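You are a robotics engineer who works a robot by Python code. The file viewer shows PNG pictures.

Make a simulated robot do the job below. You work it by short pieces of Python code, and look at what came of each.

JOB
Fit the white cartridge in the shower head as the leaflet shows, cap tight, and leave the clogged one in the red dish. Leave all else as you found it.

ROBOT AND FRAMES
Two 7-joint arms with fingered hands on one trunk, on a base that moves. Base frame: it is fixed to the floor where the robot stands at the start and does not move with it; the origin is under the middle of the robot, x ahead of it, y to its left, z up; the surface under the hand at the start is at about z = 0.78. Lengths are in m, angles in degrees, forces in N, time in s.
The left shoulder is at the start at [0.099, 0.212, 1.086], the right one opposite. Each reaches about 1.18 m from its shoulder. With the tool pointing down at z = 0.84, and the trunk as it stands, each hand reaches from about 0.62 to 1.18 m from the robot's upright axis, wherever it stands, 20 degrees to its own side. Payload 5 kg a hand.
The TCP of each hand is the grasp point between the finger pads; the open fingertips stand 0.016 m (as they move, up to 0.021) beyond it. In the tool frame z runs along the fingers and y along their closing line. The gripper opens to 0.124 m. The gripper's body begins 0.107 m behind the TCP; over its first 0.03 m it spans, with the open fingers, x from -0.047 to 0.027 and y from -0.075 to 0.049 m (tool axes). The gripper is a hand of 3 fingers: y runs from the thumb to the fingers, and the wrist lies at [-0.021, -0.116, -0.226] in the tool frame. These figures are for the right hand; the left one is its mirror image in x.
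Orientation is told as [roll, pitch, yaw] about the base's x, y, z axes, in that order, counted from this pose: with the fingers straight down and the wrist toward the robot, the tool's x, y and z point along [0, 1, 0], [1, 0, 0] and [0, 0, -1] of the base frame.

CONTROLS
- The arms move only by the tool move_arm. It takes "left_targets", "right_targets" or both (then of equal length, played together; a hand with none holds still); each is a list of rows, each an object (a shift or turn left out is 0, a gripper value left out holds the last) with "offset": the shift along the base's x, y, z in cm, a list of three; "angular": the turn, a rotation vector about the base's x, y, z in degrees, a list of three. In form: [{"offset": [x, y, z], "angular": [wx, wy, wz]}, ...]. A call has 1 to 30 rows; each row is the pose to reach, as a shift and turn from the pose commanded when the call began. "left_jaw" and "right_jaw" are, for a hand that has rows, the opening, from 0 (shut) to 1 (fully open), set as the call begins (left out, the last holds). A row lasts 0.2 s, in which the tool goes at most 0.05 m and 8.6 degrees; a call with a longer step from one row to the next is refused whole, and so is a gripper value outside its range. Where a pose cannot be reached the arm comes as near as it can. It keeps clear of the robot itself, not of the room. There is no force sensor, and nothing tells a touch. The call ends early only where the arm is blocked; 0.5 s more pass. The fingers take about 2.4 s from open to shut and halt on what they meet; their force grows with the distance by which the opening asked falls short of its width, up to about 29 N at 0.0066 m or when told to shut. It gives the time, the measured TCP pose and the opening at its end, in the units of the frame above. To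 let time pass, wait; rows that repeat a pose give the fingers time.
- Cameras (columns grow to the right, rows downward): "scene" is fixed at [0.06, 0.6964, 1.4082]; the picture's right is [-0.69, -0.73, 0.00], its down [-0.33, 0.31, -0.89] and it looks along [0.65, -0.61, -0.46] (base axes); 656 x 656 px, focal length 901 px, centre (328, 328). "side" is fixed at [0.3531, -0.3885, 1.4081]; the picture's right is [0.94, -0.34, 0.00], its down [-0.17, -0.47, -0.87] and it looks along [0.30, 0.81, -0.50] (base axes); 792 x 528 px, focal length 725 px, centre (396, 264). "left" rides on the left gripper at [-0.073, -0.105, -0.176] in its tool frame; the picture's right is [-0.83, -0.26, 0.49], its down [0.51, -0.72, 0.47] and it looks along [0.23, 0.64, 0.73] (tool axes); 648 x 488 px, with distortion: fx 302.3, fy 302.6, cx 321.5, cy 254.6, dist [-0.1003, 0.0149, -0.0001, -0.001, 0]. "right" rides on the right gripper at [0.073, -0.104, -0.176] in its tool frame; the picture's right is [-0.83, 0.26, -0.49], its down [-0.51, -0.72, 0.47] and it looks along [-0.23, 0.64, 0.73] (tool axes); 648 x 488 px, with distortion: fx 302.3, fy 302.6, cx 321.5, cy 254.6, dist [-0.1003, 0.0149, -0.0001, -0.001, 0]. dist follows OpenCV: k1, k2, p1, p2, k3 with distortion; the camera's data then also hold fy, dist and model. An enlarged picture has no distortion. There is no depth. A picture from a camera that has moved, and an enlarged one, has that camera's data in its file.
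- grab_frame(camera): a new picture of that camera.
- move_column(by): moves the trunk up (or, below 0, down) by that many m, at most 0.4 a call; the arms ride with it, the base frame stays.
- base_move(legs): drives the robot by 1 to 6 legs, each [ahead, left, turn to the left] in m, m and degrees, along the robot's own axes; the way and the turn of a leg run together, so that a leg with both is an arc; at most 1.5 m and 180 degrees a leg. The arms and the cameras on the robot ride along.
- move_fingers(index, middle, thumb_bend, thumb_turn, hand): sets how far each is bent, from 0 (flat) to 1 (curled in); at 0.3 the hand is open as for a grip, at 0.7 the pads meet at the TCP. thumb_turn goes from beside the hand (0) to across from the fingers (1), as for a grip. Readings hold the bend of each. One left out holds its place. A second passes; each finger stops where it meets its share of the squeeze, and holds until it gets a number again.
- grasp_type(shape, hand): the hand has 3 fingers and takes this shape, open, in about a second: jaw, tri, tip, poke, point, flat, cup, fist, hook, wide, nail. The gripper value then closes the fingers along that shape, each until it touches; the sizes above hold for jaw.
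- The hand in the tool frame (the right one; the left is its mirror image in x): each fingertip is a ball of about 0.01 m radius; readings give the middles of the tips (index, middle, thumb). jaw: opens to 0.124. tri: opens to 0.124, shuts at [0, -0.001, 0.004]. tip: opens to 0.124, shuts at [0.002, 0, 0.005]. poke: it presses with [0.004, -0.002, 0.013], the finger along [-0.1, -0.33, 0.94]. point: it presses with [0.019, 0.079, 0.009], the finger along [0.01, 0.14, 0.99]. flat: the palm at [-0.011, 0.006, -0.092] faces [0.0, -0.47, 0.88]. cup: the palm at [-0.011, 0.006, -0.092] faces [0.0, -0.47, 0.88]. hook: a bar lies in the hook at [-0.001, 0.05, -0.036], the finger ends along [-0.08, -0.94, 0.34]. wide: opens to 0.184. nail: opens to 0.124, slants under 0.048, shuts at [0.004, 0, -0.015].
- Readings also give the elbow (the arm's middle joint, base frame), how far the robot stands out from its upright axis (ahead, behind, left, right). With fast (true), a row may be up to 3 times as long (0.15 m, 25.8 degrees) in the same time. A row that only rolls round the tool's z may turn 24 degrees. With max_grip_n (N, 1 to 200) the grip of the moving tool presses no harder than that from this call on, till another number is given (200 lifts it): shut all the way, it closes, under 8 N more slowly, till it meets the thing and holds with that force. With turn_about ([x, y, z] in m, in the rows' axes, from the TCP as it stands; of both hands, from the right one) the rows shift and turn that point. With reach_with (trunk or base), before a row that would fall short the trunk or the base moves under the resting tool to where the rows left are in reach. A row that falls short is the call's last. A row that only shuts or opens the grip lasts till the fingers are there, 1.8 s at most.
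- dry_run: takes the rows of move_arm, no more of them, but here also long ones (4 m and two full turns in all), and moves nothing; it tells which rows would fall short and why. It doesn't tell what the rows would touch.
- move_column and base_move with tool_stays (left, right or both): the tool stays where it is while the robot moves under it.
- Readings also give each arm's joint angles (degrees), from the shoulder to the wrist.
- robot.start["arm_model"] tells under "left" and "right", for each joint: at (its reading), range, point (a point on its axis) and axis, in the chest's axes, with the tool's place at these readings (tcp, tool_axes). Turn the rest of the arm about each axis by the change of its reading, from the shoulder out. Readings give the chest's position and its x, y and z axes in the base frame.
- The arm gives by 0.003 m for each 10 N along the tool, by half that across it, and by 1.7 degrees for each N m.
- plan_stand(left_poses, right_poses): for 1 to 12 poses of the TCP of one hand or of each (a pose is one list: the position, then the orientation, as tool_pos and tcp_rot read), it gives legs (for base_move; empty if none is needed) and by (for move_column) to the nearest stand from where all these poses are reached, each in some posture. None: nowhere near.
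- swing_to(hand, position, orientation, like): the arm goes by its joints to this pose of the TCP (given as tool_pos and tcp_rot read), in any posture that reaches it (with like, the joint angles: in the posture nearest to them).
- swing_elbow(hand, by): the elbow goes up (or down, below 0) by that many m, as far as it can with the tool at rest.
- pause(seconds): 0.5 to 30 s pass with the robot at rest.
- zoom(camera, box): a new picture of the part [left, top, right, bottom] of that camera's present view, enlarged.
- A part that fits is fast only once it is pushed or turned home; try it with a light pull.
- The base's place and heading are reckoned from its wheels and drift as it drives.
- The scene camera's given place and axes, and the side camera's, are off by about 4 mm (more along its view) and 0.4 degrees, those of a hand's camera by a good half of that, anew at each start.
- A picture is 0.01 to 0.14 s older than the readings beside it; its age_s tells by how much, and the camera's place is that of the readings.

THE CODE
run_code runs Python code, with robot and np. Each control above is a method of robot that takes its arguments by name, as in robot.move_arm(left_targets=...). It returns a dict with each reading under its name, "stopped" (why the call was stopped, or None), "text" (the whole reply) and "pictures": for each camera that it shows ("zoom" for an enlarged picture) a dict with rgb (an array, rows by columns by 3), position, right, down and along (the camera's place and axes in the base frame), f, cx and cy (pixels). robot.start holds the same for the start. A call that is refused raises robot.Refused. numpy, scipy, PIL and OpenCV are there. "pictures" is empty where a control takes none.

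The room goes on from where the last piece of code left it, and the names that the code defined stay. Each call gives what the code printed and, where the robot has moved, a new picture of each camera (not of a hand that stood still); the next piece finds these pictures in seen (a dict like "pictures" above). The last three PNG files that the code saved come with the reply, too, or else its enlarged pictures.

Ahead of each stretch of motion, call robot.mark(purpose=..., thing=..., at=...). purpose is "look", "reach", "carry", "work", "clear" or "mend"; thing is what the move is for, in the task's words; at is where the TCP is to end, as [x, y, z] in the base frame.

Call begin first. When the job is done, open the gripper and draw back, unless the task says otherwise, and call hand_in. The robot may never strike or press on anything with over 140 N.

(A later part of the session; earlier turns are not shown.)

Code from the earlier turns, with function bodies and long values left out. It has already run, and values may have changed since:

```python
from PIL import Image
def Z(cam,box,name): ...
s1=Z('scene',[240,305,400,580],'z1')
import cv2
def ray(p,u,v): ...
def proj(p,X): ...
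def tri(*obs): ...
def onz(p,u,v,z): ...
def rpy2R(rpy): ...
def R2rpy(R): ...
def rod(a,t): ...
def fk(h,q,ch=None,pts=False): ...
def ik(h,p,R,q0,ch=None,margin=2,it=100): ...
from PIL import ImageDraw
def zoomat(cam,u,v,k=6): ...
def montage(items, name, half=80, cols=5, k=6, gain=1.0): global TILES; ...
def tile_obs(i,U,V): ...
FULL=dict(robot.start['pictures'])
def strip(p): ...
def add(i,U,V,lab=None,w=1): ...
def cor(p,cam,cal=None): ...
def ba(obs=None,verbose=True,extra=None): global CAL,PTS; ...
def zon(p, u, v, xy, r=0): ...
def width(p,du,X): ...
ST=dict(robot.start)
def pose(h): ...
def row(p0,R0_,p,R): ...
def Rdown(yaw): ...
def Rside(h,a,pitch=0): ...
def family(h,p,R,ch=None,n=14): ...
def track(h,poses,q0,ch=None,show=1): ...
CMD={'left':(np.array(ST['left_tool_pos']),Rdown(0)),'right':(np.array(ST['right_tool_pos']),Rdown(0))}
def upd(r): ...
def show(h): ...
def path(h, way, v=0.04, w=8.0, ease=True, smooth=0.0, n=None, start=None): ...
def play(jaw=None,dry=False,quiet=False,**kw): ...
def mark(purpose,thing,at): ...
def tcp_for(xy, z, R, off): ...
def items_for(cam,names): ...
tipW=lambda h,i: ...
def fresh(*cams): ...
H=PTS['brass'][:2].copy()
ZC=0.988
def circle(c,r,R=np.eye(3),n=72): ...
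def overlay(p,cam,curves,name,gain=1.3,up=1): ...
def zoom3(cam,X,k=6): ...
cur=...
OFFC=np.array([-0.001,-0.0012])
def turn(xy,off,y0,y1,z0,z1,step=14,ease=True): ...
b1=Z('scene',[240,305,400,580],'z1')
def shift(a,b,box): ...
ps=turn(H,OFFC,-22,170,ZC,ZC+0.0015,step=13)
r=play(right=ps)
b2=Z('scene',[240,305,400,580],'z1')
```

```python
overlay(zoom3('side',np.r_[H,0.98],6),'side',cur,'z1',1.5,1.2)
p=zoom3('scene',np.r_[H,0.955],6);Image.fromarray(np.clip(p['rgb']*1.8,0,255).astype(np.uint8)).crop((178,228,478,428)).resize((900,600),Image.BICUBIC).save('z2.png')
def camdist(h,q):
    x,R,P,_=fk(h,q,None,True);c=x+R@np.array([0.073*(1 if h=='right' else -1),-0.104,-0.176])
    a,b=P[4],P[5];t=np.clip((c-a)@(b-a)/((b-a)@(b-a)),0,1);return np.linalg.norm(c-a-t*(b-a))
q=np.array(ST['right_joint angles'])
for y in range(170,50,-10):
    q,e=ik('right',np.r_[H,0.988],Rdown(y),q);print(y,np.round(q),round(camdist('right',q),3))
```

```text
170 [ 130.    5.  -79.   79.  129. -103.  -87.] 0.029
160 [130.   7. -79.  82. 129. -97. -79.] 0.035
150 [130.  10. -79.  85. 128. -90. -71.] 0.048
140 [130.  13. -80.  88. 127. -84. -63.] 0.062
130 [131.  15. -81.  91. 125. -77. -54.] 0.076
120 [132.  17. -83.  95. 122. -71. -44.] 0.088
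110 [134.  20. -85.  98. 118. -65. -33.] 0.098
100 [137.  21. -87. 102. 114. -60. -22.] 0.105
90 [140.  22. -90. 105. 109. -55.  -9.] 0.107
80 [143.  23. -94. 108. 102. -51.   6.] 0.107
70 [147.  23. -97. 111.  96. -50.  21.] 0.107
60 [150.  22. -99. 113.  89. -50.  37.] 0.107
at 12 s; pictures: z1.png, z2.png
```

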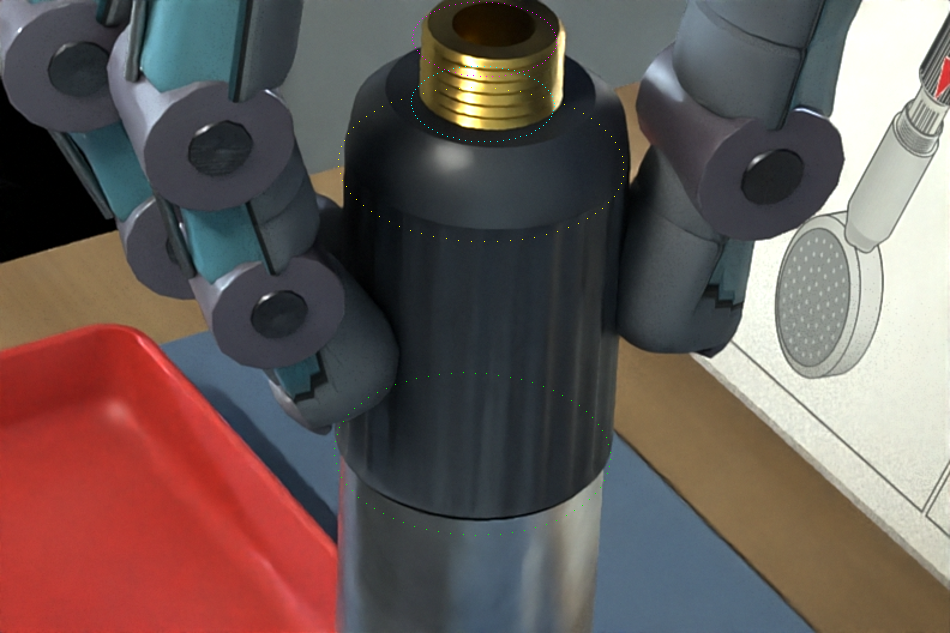

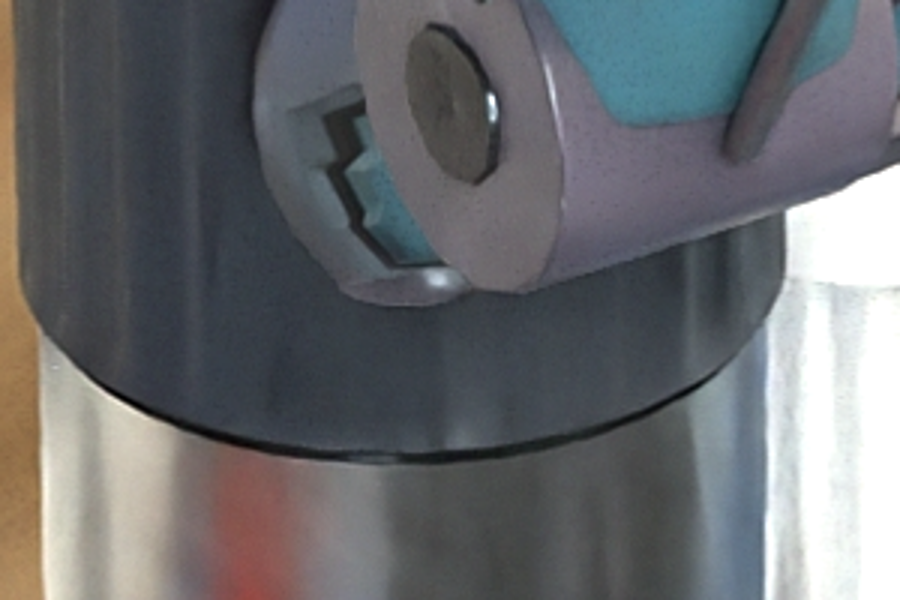

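```python
mark('reach','cap',tcp_for(H,ZC+0.0015,Rdown(-50),OFFC))
play(right=[CMD['right']]*3,jaw=0.55,quiet=True)
ps=turn(H,OFFC,170,-50,ZC+0.0015,ZC+0.0015,step=16)
r=play(right=ps)
fresh('scene','right')
cur=[circle(np.r_[H,0.958],0.0203),circle(np.r_[H,1.0085],0.0203),circle(np.r_[H,1.0292],0.0101),circle(np.r_[H,1.0185],0.0101),circle(np.r_[H,0.897],0.019)]
overlay(zoom3('scene',np.r_[H,0.985],6),'scene',cur,'z2',1.5,1.2)
overlay(zoom3('right',np.r_[H,0.97],4),'right',cur,'z3',1.8,1.4)
```

```text
right pos [0.6118, 0.1881, 0.9892] rot [0.3, -0.1, -50.1] gap 0.0668 cmd [0.6111 0.1879 0.9895] [  0.   0. -50.]
  tips [[0.0077, 0.0428, 0.0055], [-0.0157, 0.044, 0.0055], [0.0008, -0.0456, 0.0038]] bend [0.48, 0.48, 0.49, 1.0]
  q [152.9, -0.5, -99.1, 100.0, 94.1, -107.8, 144.6] elb [0.5294, -0.1708, 1.2976] t 17.7 stopped None chest [0.0809, 0.0, 1.0989]
at 18 s; pictures: scene, right, side, z2.png, z3.png
```

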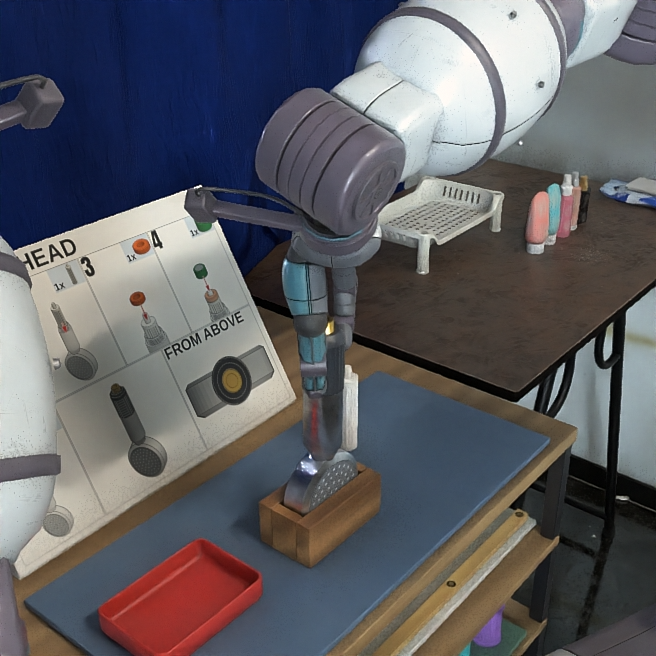

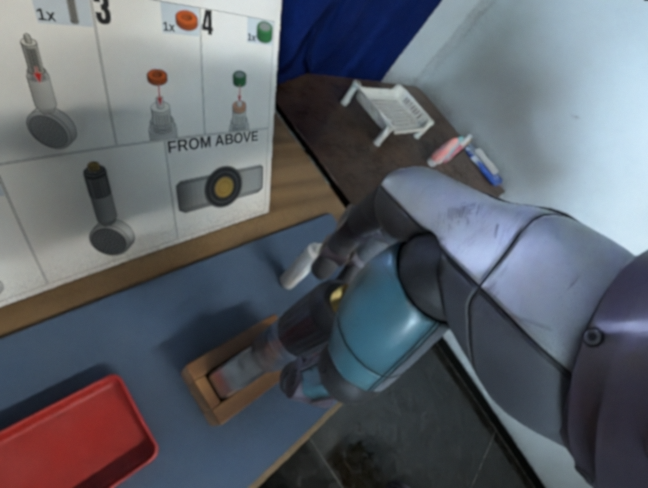

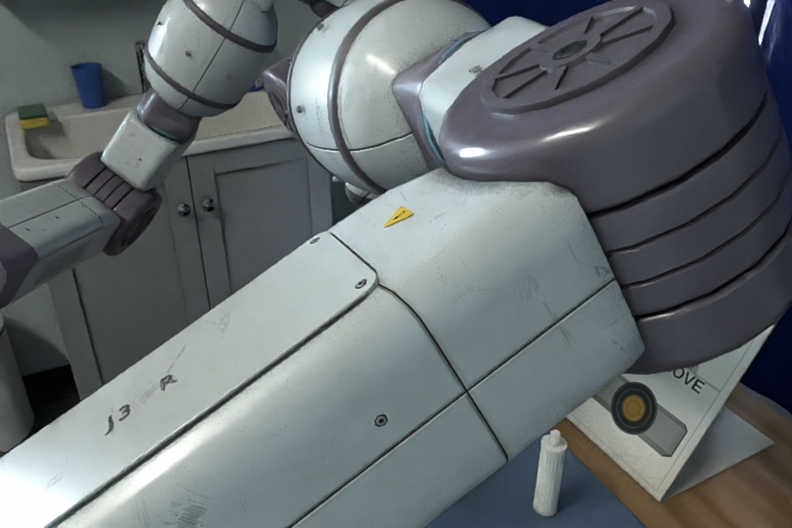

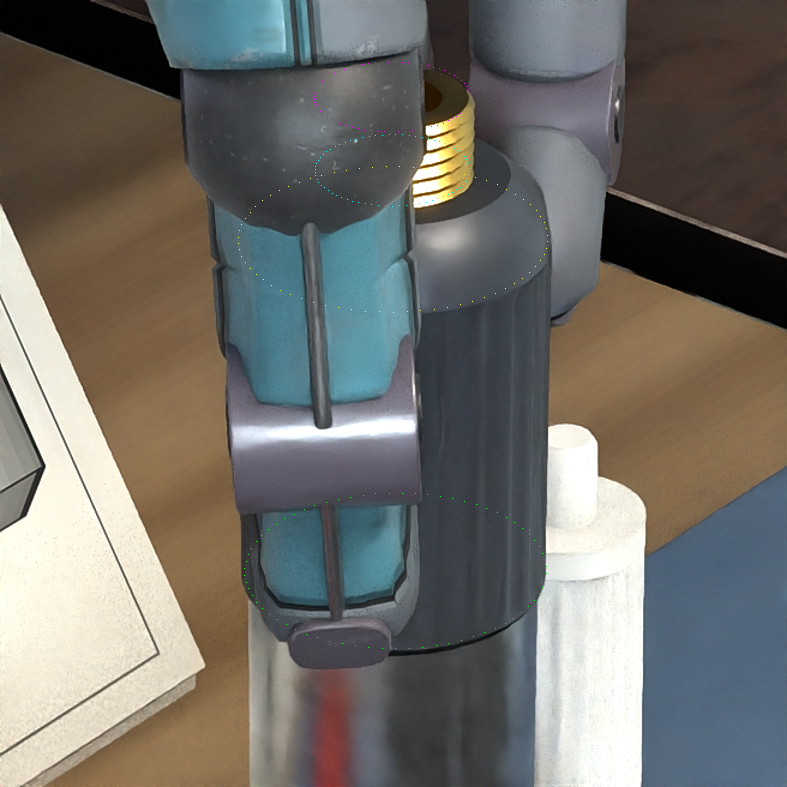

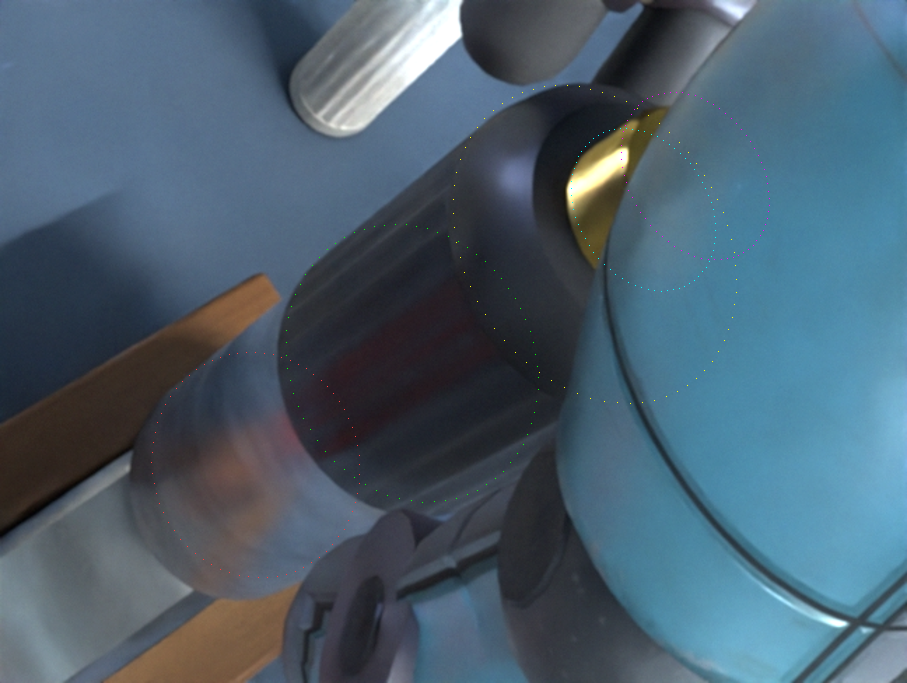

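```python
mark('work','cap',tcp_for(H,ZC+0.009,Rdown(125),OFFC))
play(right=[CMD['right']],jaw=0.0,quiet=True)
ps=turn(H,OFFC,-50,125,ZC+0.0015,ZC+0.003,step=13)
ps+=[(ps[-1][0]+[0,0,dz],ps[-1][1]) for dz in (0.003,0.006)]
r=play(right=ps)
fresh('scene','right','side')
b3=Z('scene',[240,305,400,580],'z1')
print('block',shift(s1,b3,(170,500,340,640)),'head',shift(s1,b3,(310,385,400,450)))
overlay(zoom3('side',np.r_[H,0.98],6),'side',cur,'z2',1.5,1.2)
```

```text
right pos [0.6086, 0.1896, 0.995] rot [0.0, -0.3, 124.6] gap 0.0253 cmd [0.6081 0.1886 0.997 ] [  0.   0. 125.]
  tips [[0.0082, 0.0212, 0.005], [-0.0159, 0.0202, 0.0041], [-0.0002, -0.0302, 0.0036]] bend [0.62, 0.64, 0.57, 1.0]
  q [128.2, 15.4, -76.1, 92.9, 119.4, -78.1, -46.1] elb [0.5682, -0.3052, 1.1094] t 23.7 stopped None chest [0.0832, 0.0001, 1.0963]
block (array([0.07, 0.06], dtype=float32), 0.995) head (array([-1.81, -7.6 ], dtype=float32), 0.897)
at 24 s; pictures: scene, right, side, z1.png, z2.png
```

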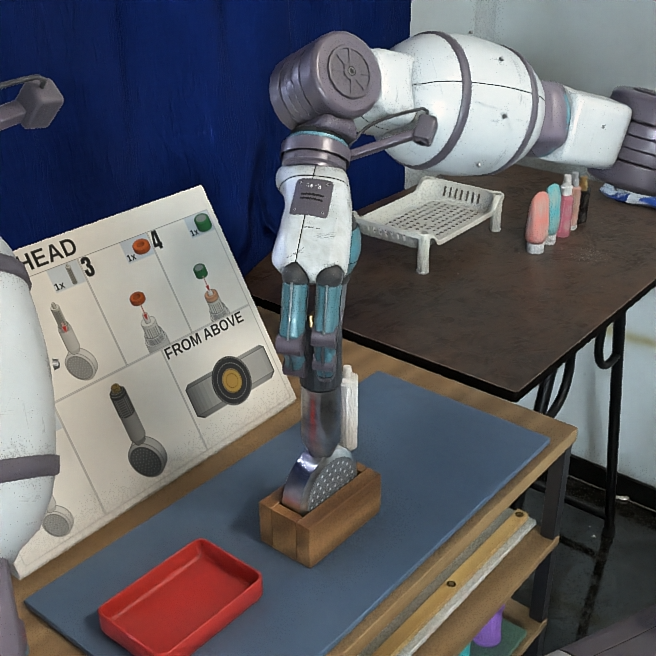

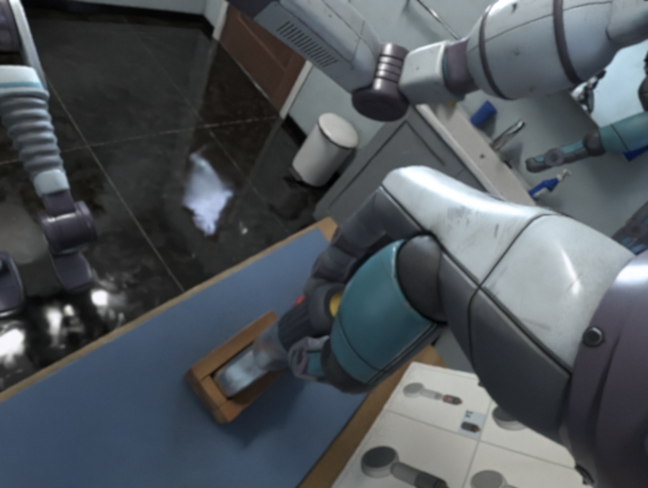

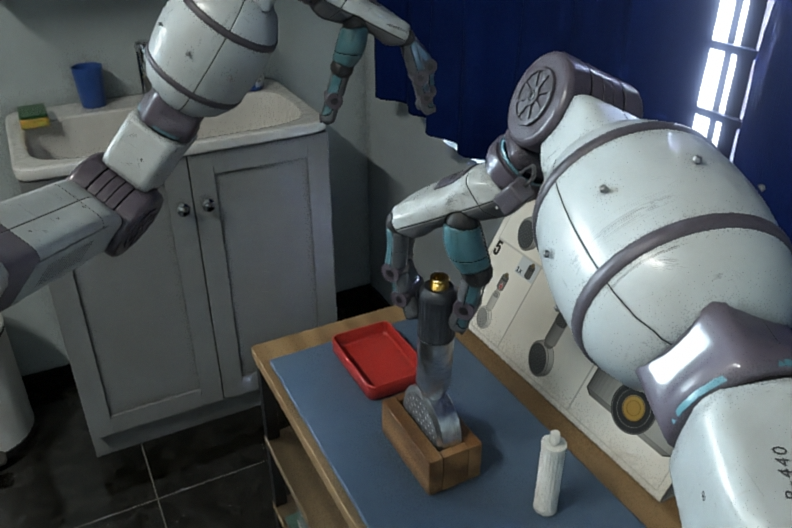

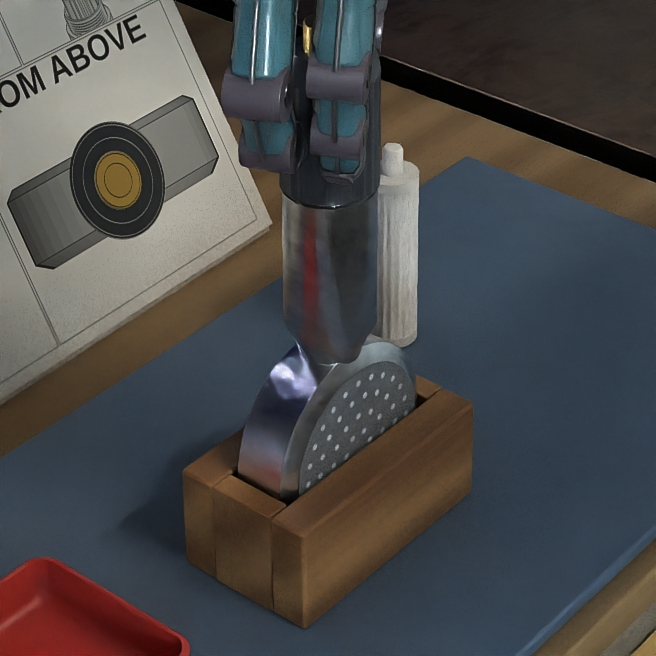

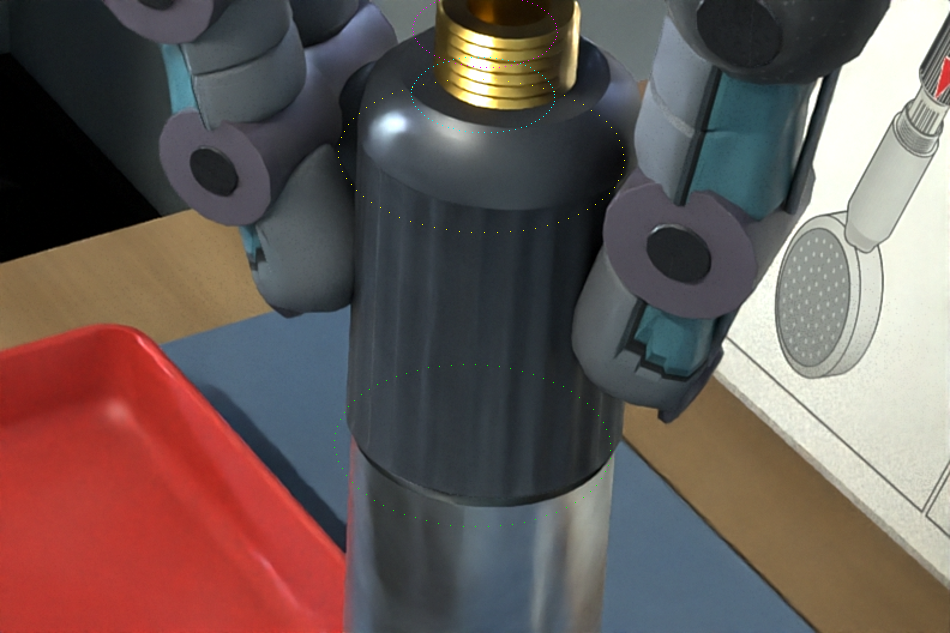

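```python
def crop(p,X,cam,hw,hh,up,gain=1.6):
    u,v=proj(cor(p,cam),X);u=int(u);v=int(v)
    return Image.fromarray(np.clip(p['rgb']*float(gain),0,255).astype(np.uint8)).crop((u-hw,v-hh,u+hw,v+hh)).resize((int(2*hw*up),int(2*hh*up)),Image.BICUBIC)
X=np.r_[H,0.955]
im=Image.new('RGB',(900,1080))
im.paste(crop(zoom3('scene',X),X,'scene',150,90,3),(0,0));im.paste(crop(zoom3('side',X),X,'side',150,90,3),(0,540));im.save('z1.png')
overlay(zoom3('right',np.r_[H,0.97],4),'right',cur,'z3',1.8,1.4)
```

```text
at 24 s; pictures: z1.png, z3.png
```

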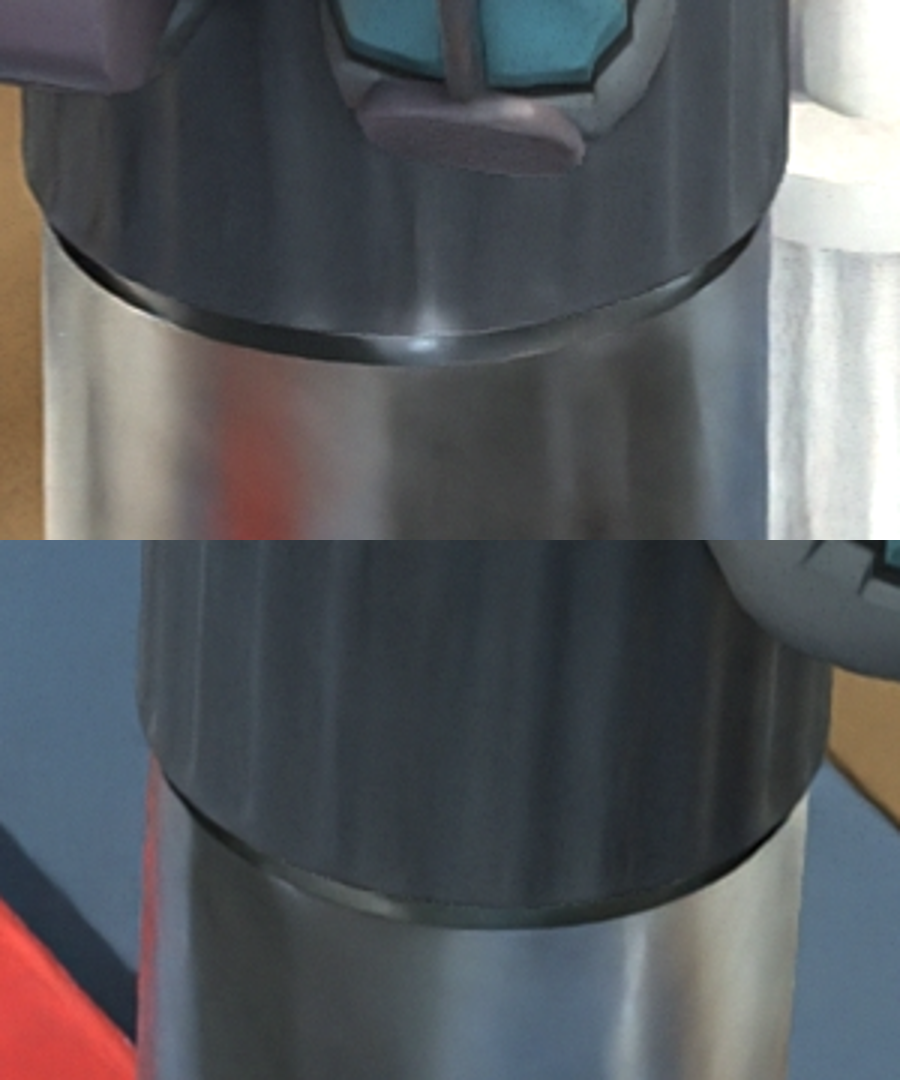

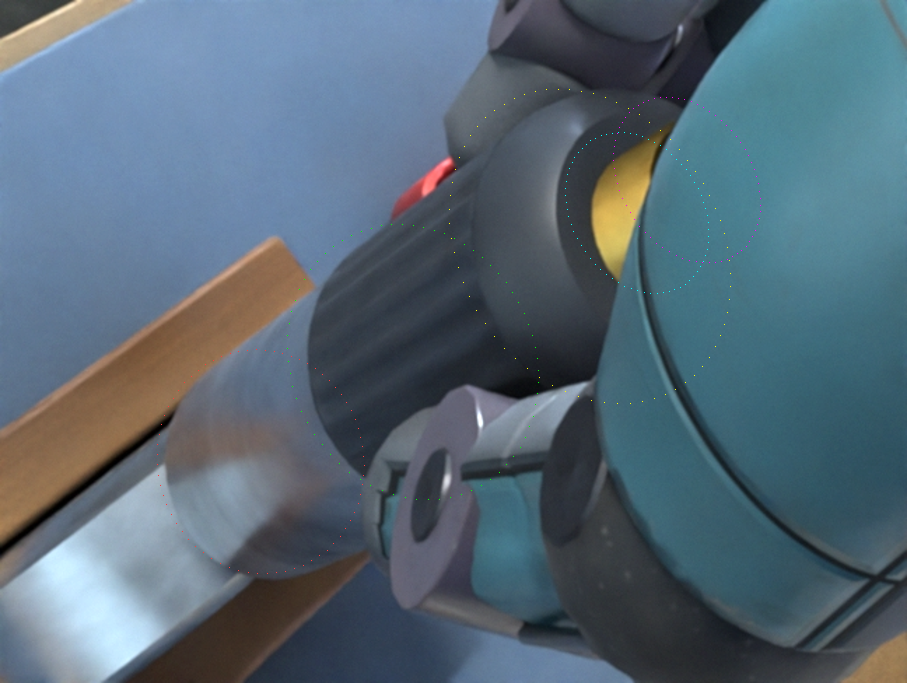

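```python
Z1=ZC+0.003
play(right=[(tcp_for(H,Z1,Rdown(125),OFFC),Rdown(125))],quiet=True)
OFFC=np.array([-0.0015,-0.0025])
mark('reach','cap',tcp_for(H,Z1,Rdown(-55),OFFC))
play(right=[CMD['right']]*2,jaw=0.55,quiet=True)
play(right=turn(H,OFFC,125,-54,Z1,Z1,step=16),quiet=True)
mark('work','cap',tcp_for(H,Z1+0.007,Rdown(125),OFFC))
play(right=[CMD['right']],jaw=0.0)
ps=turn(H,OFFC,-54,125,Z1,Z1+0.0025,step=13)
ps+=[(ps[-1][0]+[0,0,dz],ps[-1][1]) for dz in (0.0025,0.005)]
r=play(right=ps)
fresh('scene','right','side')
b4=Z('scene',[240,305,400,580],'z1')
print('block',shift(s1,b4,(170,500,340,640)),'head',shift(s1,b4,(310,385,400,450)))
im=Image.new('RGB',(900,1080))
im.paste(crop(zoom3('scene',X),X,'scene',150,90,3),(0,0));im.paste(crop(zoom3('side',X),X,'side',150,90,3),(0,540));im.save('z2.png')
```

```text
right pos [0.6133, 0.1875, 0.9905] rot [-0.1, 0.1, -53.9] gap 0.0331 cmd [0.6122 0.187  0.991 ] [  0.   0. -54.]
  tips [[0.0093, 0.0237, 0.0057], [-0.0161, 0.0254, 0.0052], [-0.0001, -0.0277, 0.0028]] bend [0.61, 0.6, 0.59, 1.0]
  q [153.0, -1.1, -99.5, 98.1, 96.3, -108.9, 147.0] elb [0.5295, -0.167, 1.2954] t 31.8 stopped None chest [0.082, -0.0005, 1.0977]
right pos [0.6065, 0.1904, 0.9951] rot [0.1, -0.3, 125.1] gap 0.0291 cmd [0.6069 0.1894 0.9985] [  0.   0. 125.]
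  tips [[0.0086, 0.0227, 0.0047], [-0.0162, 0.0226, 0.0039], [0.0003, -0.0283, 0.0027]] bend [0.62, 0.61, 0.59, 1.0]
  q [127.7, 15.1, -75.5, 92.8, 119.2, -78.7, -46.0] elb [0.5696, -0.3023, 1.1064] t 36.2 stopped None chest [0.0828, -0.0008, 1.0965]
block (array([0.09, 0.1 ], dtype=float32), 0.995) head (array([-0.99, -6.8 ], dtype=float32), 0.875)
at 36 s; pictures: scene, right, side, z1.png, z2.png
```

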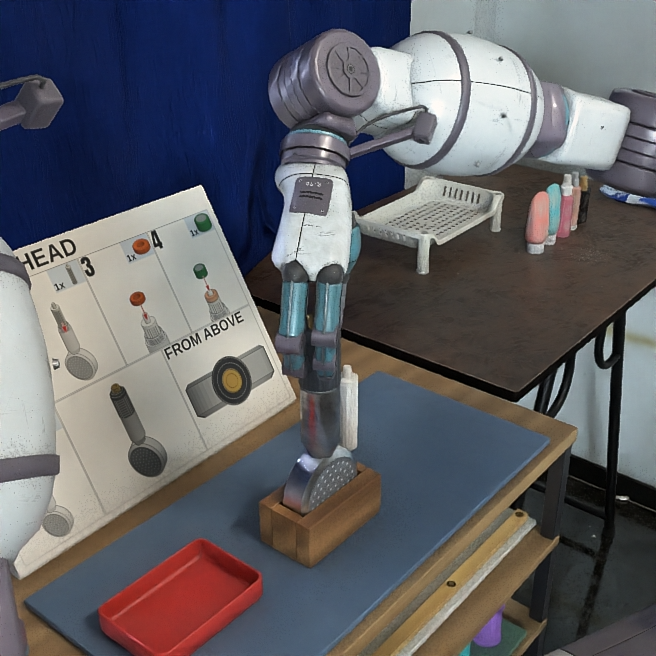

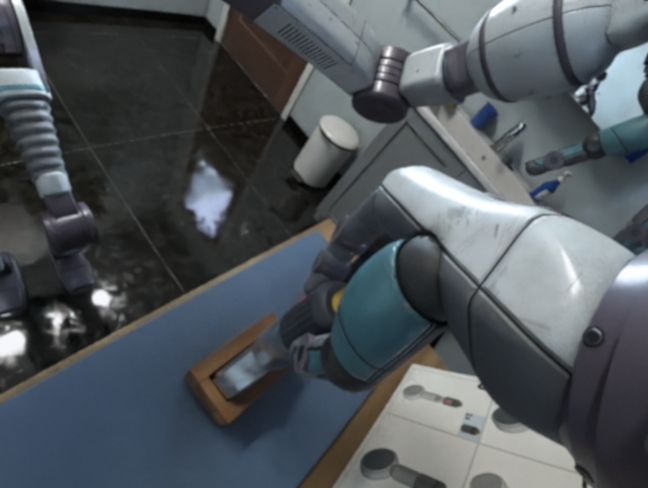

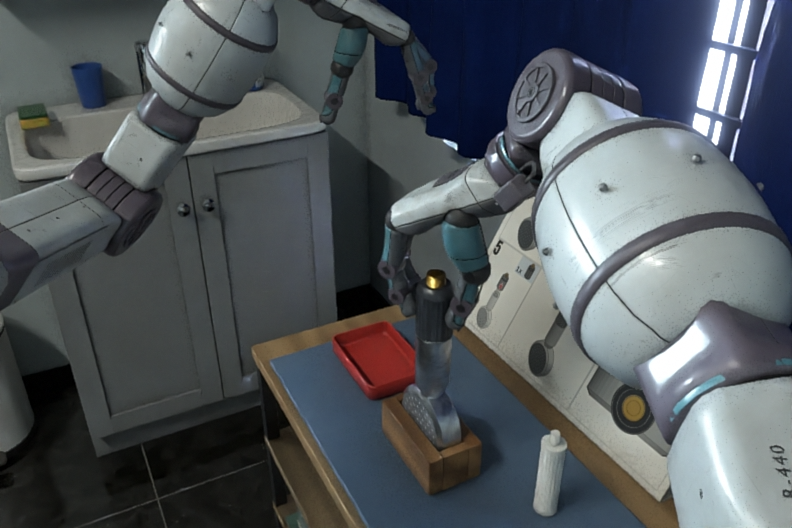

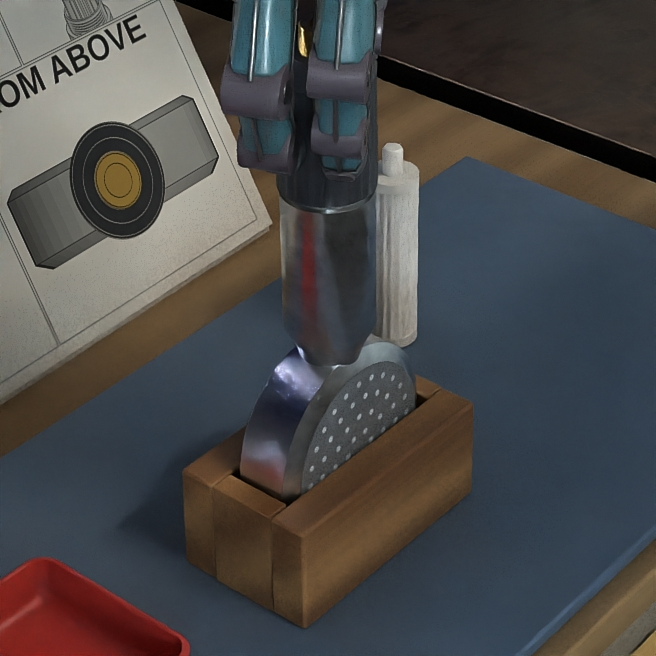

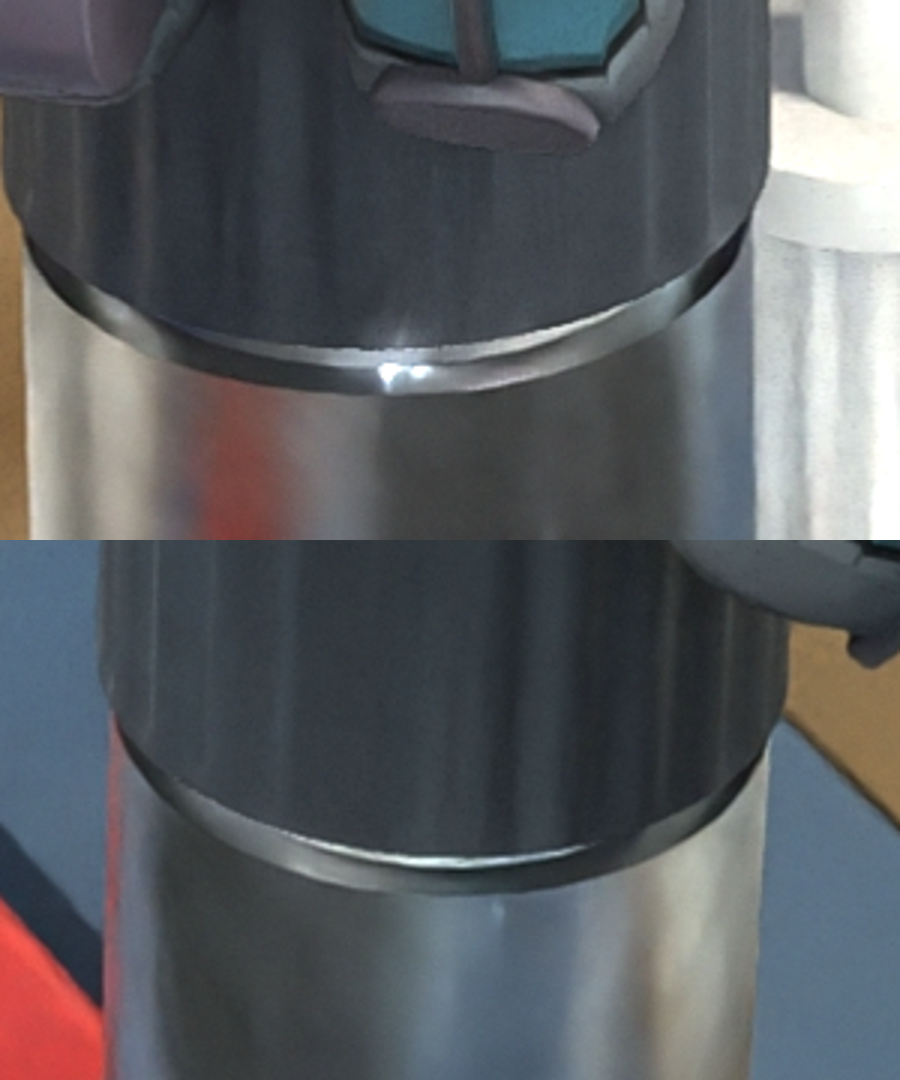

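```python
Z1=ZC+0.0035
play(right=[(tcp_for(H,Z1+0.001,Rdown(125),OFFC),Rdown(125))],quiet=True)
OFFC=np.array([-0.0012,-0.0012])
def joint_pics():
    fresh('scene','right','side')
    b=Z('scene',[240,305,400,580],'z1')
    print('block',shift(s1,b,(170,500,340,640)),'head',shift(s1,b,(310,385,400,450)))
    X=np.r_[H,0.957];im=Image.new('RGB',(900,1080))
    im.paste(crop(zoom3('scene',X),X,'scene',150,90,3),(0,0));im.paste(crop(zoom3('side',X),X,'side',150,90,3),(0,540));im.save('z2.png')
def stroke_open(z):
    mark('reach','cap',tcp_for(H,z,Rdown(-54),OFFC))
    play(right=[CMD['right']]*2,jaw=0.55,quiet=True)
    play(right=turn(H,OFFC,125,-54,CMD['right'][0][2],z,step=16),quiet=True)
    mark('work','cap',tcp_for(H,z+0.0055,Rdown(125),OFFC))
    play(right=[CMD['right']],jaw=0.0)
    play(right=turn(H,OFFC,-54,125,z,z+0.0055,step=13))
stroke_open(Z1)
joint_pics()
```

```text
right pos [0.6112, 0.1878, 0.9919] rot [-0.1, 0.0, -53.9] gap 0.0311 cmd [0.6112 0.1879 0.9915] [  0.   0. -54.]
  tips [[0.0092, 0.0208, 0.0045], [-0.0152, 0.0176, 0.0046], [-0.0002, -0.036, 0.0041]] bend [0.62, 0.64, 0.57, 1.0]
  q [154.4, -1.5, -100.4, 98.3, 97.4, -107.8, 147.0] elb [0.523, -0.1629, 1.304] t 44.1 stopped None chest [0.0826, -0.001, 1.0965]
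right pos [0.6099, 0.1895, 0.9952] rot [-0.2, -0.3, 125.1] gap 0.0252 cmd [0.6079 0.1885 0.997 ] [  0.   0. 125.]
  tips [[0.0095, 0.0192, 0.0051], [-0.0156, 0.0166, 0.0043], [-0.0003, -0.0324, 0.0032]] bend [0.63, 0.65, 0.57, 1.0]
  q [127.9, 15.4, -75.9, 92.9, 119.2, -78.2, -46.4] elb [0.5711, -0.3034, 1.1075] t 48.1 stopped None chest [0.0827, -0.0007, 1.0969]
block (array([0.12, 0.01], dtype=float32), 0.992) head (array([-1.23, -8.95], dtype=float32), 0.877)
at 48 s; pictures: scene, right, side, z1.png, z2.png
```

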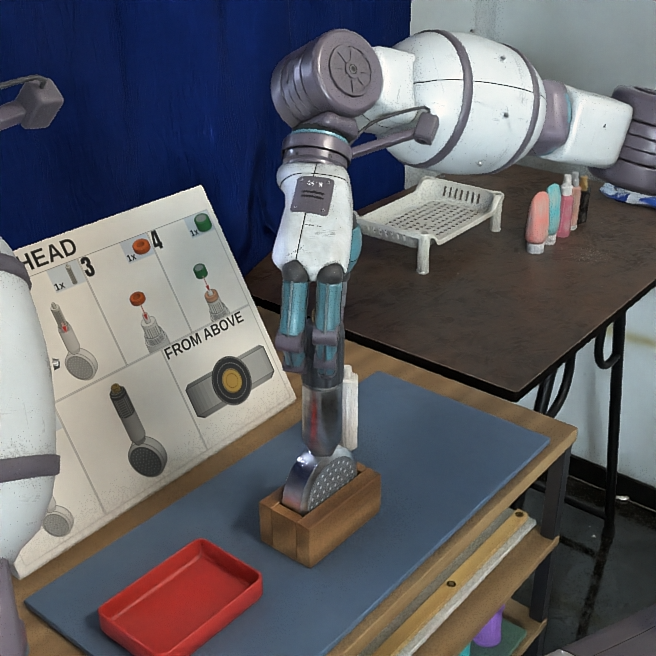

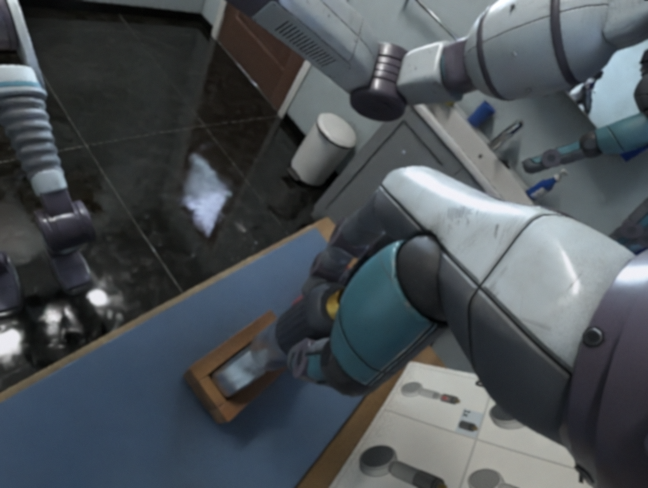

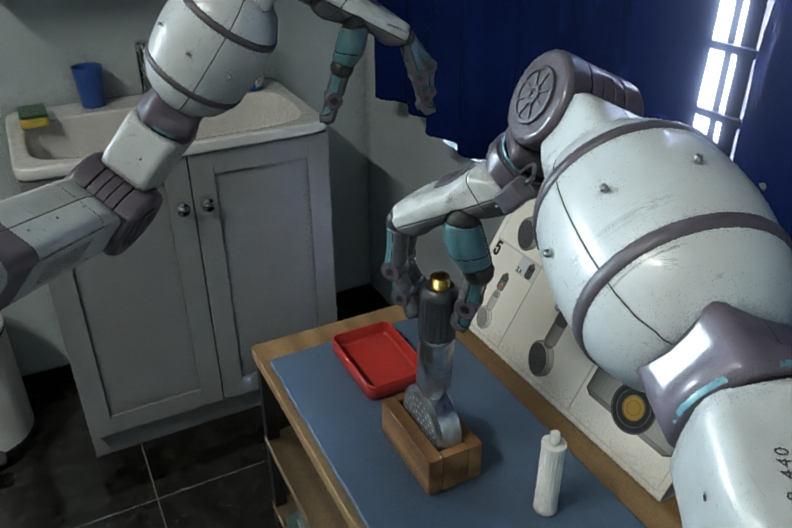

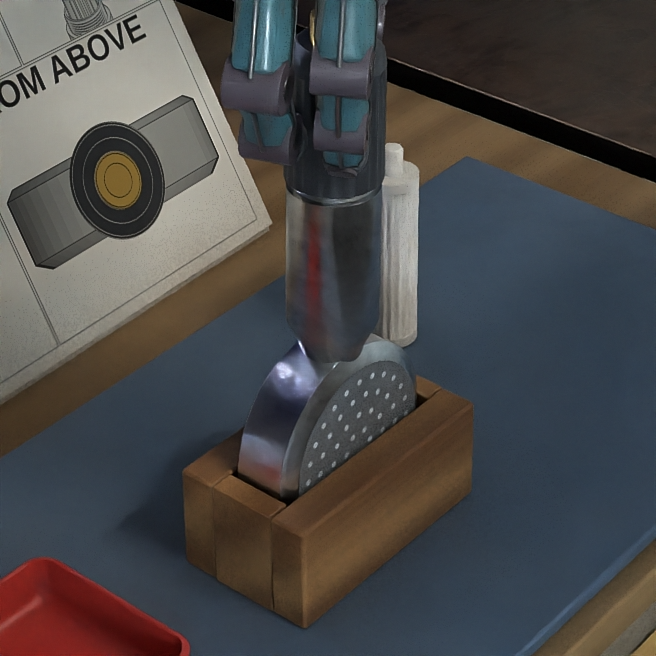

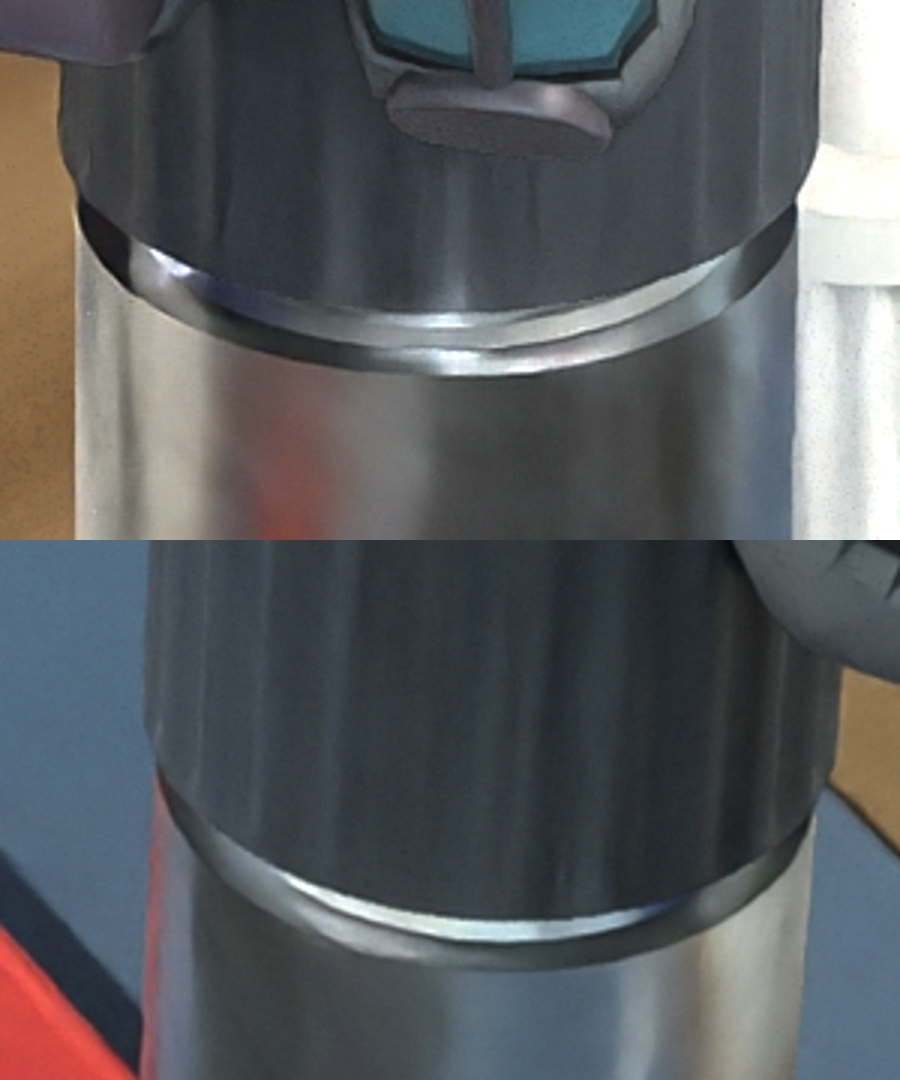

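```python
Z1=ZC+0.0045
def stroke_open(z):
    mark('reach','cap',tcp_for(H,z,Rdown(-54),OFFC))
    p,R=CMD['right'];play(right=[(np.r_[p[:2],z],R)]*2,jaw=0.5,quiet=True)
    play(right=turn(H,OFFC,125,-54,z,z,step=16),quiet=False)
    mark('work','cap',tcp_for(H,z+0.005,Rdown(125),OFFC))
    play(right=[CMD['right']],jaw=0.0,max_grip_n=7)
    play(right=turn(H,OFFC,-54,125,z,z+0.005,step=13),max_grip_n=16)
stroke_open(Z1)
joint_pics()
```

```text
right pos [0.6112, 0.1879, 0.9912] rot [0.3, 0.1, -53.8] gap 0.0616 cmd [0.6112 0.1879 0.9925] [  0.   0. -54.]
  tips [[0.0083, 0.0394, 0.0048], [-0.0156, 0.0403, 0.0054], [0.0006, -0.042, 0.0038]] bend [0.5, 0.5, 0.5, 1.0]
  q [152.6, -1.0, -98.7, 98.5, 95.8, -109.5, 147.4] elb [0.528, -0.167, 1.2922] t 52.2 stopped None chest [0.0824, -0.0013, 1.097]
right pos [0.6117, 0.1883, 0.9914] rot [0.2, 0.0, -53.9] gap 0.0327 cmd [0.6112 0.1879 0.9925] [  0.   0. -54.]
  tips [[0.0081, 0.0224, 0.0042], [-0.0162, 0.0234, 0.0042], [0.0003, -0.0313, 0.0033]] bend [0.61, 0.61, 0.57, 1.0]
  q [152.6, -1.0, -98.7, 98.4, 95.8, -109.5, 147.2] elb [0.528, -0.167, 1.2922] t 53.9 stopped None chest [0.0825, -0.001, 1.0969]
right pos [0.6094, 0.1901, 0.9953] rot [0.1, -0.1, 125.0] gap 0.0282 cmd [0.6079 0.1885 0.9975] [  0.   0. 125.]
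  tips [[0.0092, 0.0219, 0.005], [-0.0167, 0.0232, 0.005], [-0.0006, -0.0289, 0.0047]] bend [0.62, 0.62, 0.58, 1.0]
  q [128.5, 15.3, -76.6, 92.6, 120.0, -78.1, -46.7] elb [0.5704, -0.3062, 1.1145] t 58.1 stopped None chest [0.0827, -0.0007, 1.0967]
block (array([ 0.16, -0.03], dtype=float32), 0.992) head (array([-1.36, -4.62], dtype=float32), 0.89)
at 58 s; pictures: scene, right, side, z1.png, z2.png
```

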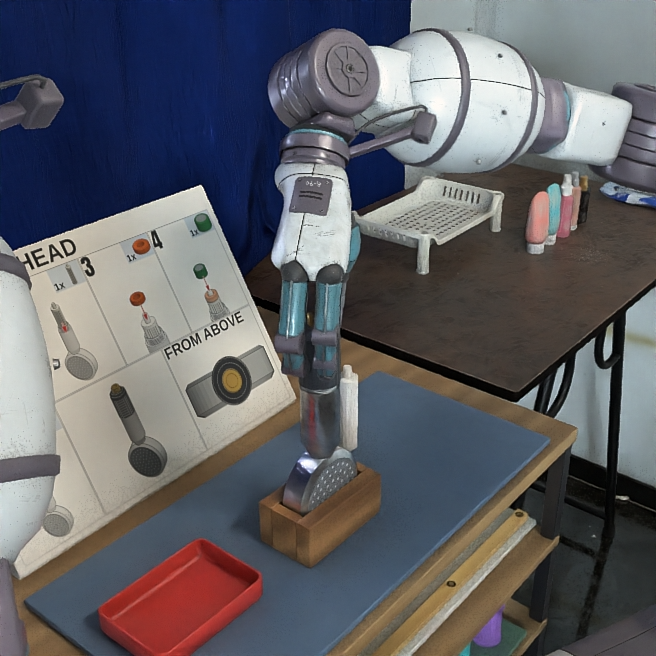

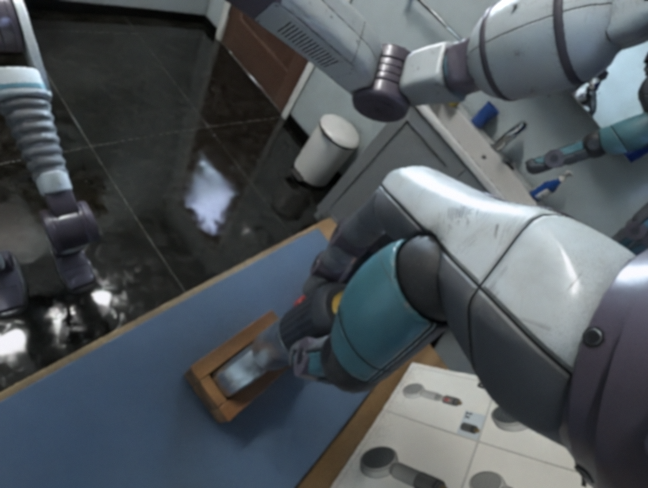

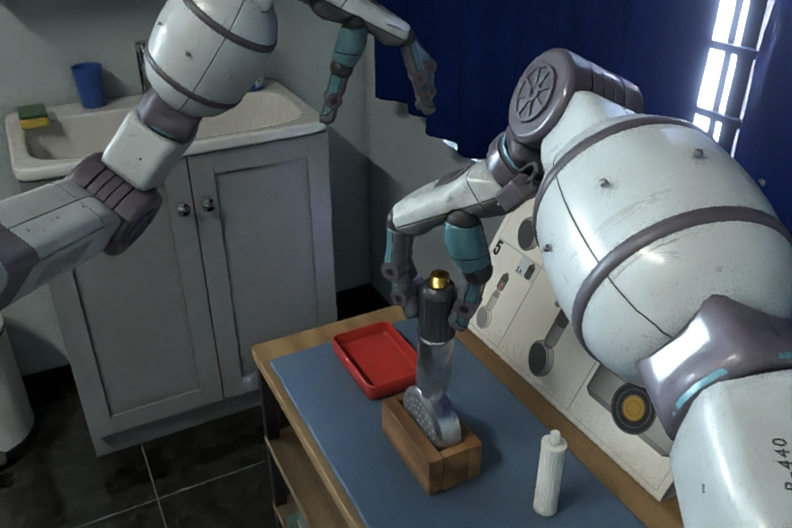

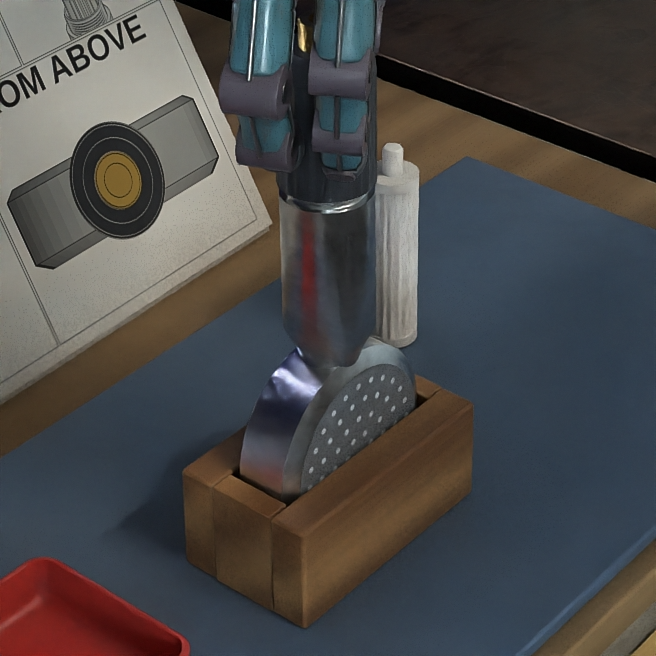

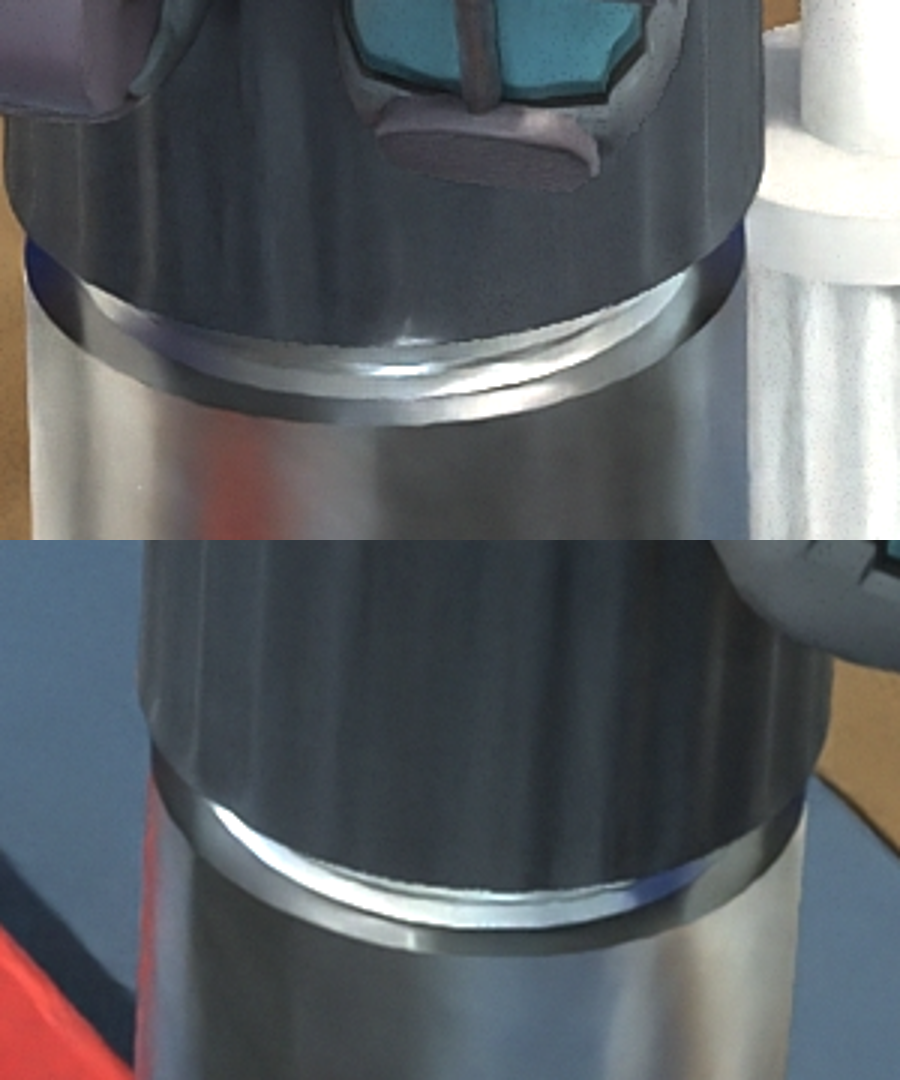

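```python
YA,YB=-75,122
def stroke_open(z,y_from):
    mark('reach','cap',tcp_for(H,z,Rdown(YA),OFFC))
    p,R=CMD['right'];play(right=[(np.r_[p[:2],z],R)]*2,jaw=0.5,quiet=True)
    play(right=turn(H,OFFC,y_from,YA,z,z,step=18),quiet=False)
    if ST['stopped']: return
    mark('work','cap',tcp_for(H,z+0.005,Rdown(YB),OFFC))
    play(right=[CMD['right']],jaw=0.0,max_grip_n=7,quiet=True)
    play(right=turn(H,OFFC,YA,YB,z,z+0.005,step=15),max_grip_n=16)
OFFC=np.array([-0.0015,-0.0018])
stroke_open(ZC+0.0055,125)
joint_pics()
```

```text
right pos [0.6134, 0.1882, 0.9924] rot [0.1, 0.0, -75.1] gap 0.0613 cmd [0.6115 0.1868 0.9935] [  0.   0. -75.]
  tips [[0.0078, 0.0409, 0.0056], [-0.0167, 0.0412, 0.0045], [-0.0007, -0.0421, 0.0026]] bend [0.5, 0.5, 0.5, 1.0]
  q [151.1, -3.9, -99.3, 90.9, 105.4, -115.3, 164.2] elb [0.5341, -0.1417, 1.2814] t 62.4 stopped None chest [0.0834, -0.0006, 1.0987]
right pos [0.6076, 0.1872, 0.9976] rot [-0.1, -0.1, 121.8] gap 0.0284 cmd [0.6073 0.1889 0.9985] [  0.   0. 122.]
  tips [[0.0094, 0.0212, 0.0049], [-0.0154, 0.0209, 0.0061], [-0.0011, -0.0325, 0.0045]] bend [0.63, 0.62, 0.57, 1.0]
  q [128.7, 16.2, -76.8, 94.1, 118.7, -76.2, -43.2] elb [0.5659, -0.3082, 1.1153] t 68.2 stopped None chest [0.0821, 0.0006, 1.0988]
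block (array([0.17, 0.04], dtype=float32), 0.992) head (array([-1.58, -0.77], dtype=float32), 0.956)
at 68 s; pictures: scene, right, side, z1.png, z2.png
```

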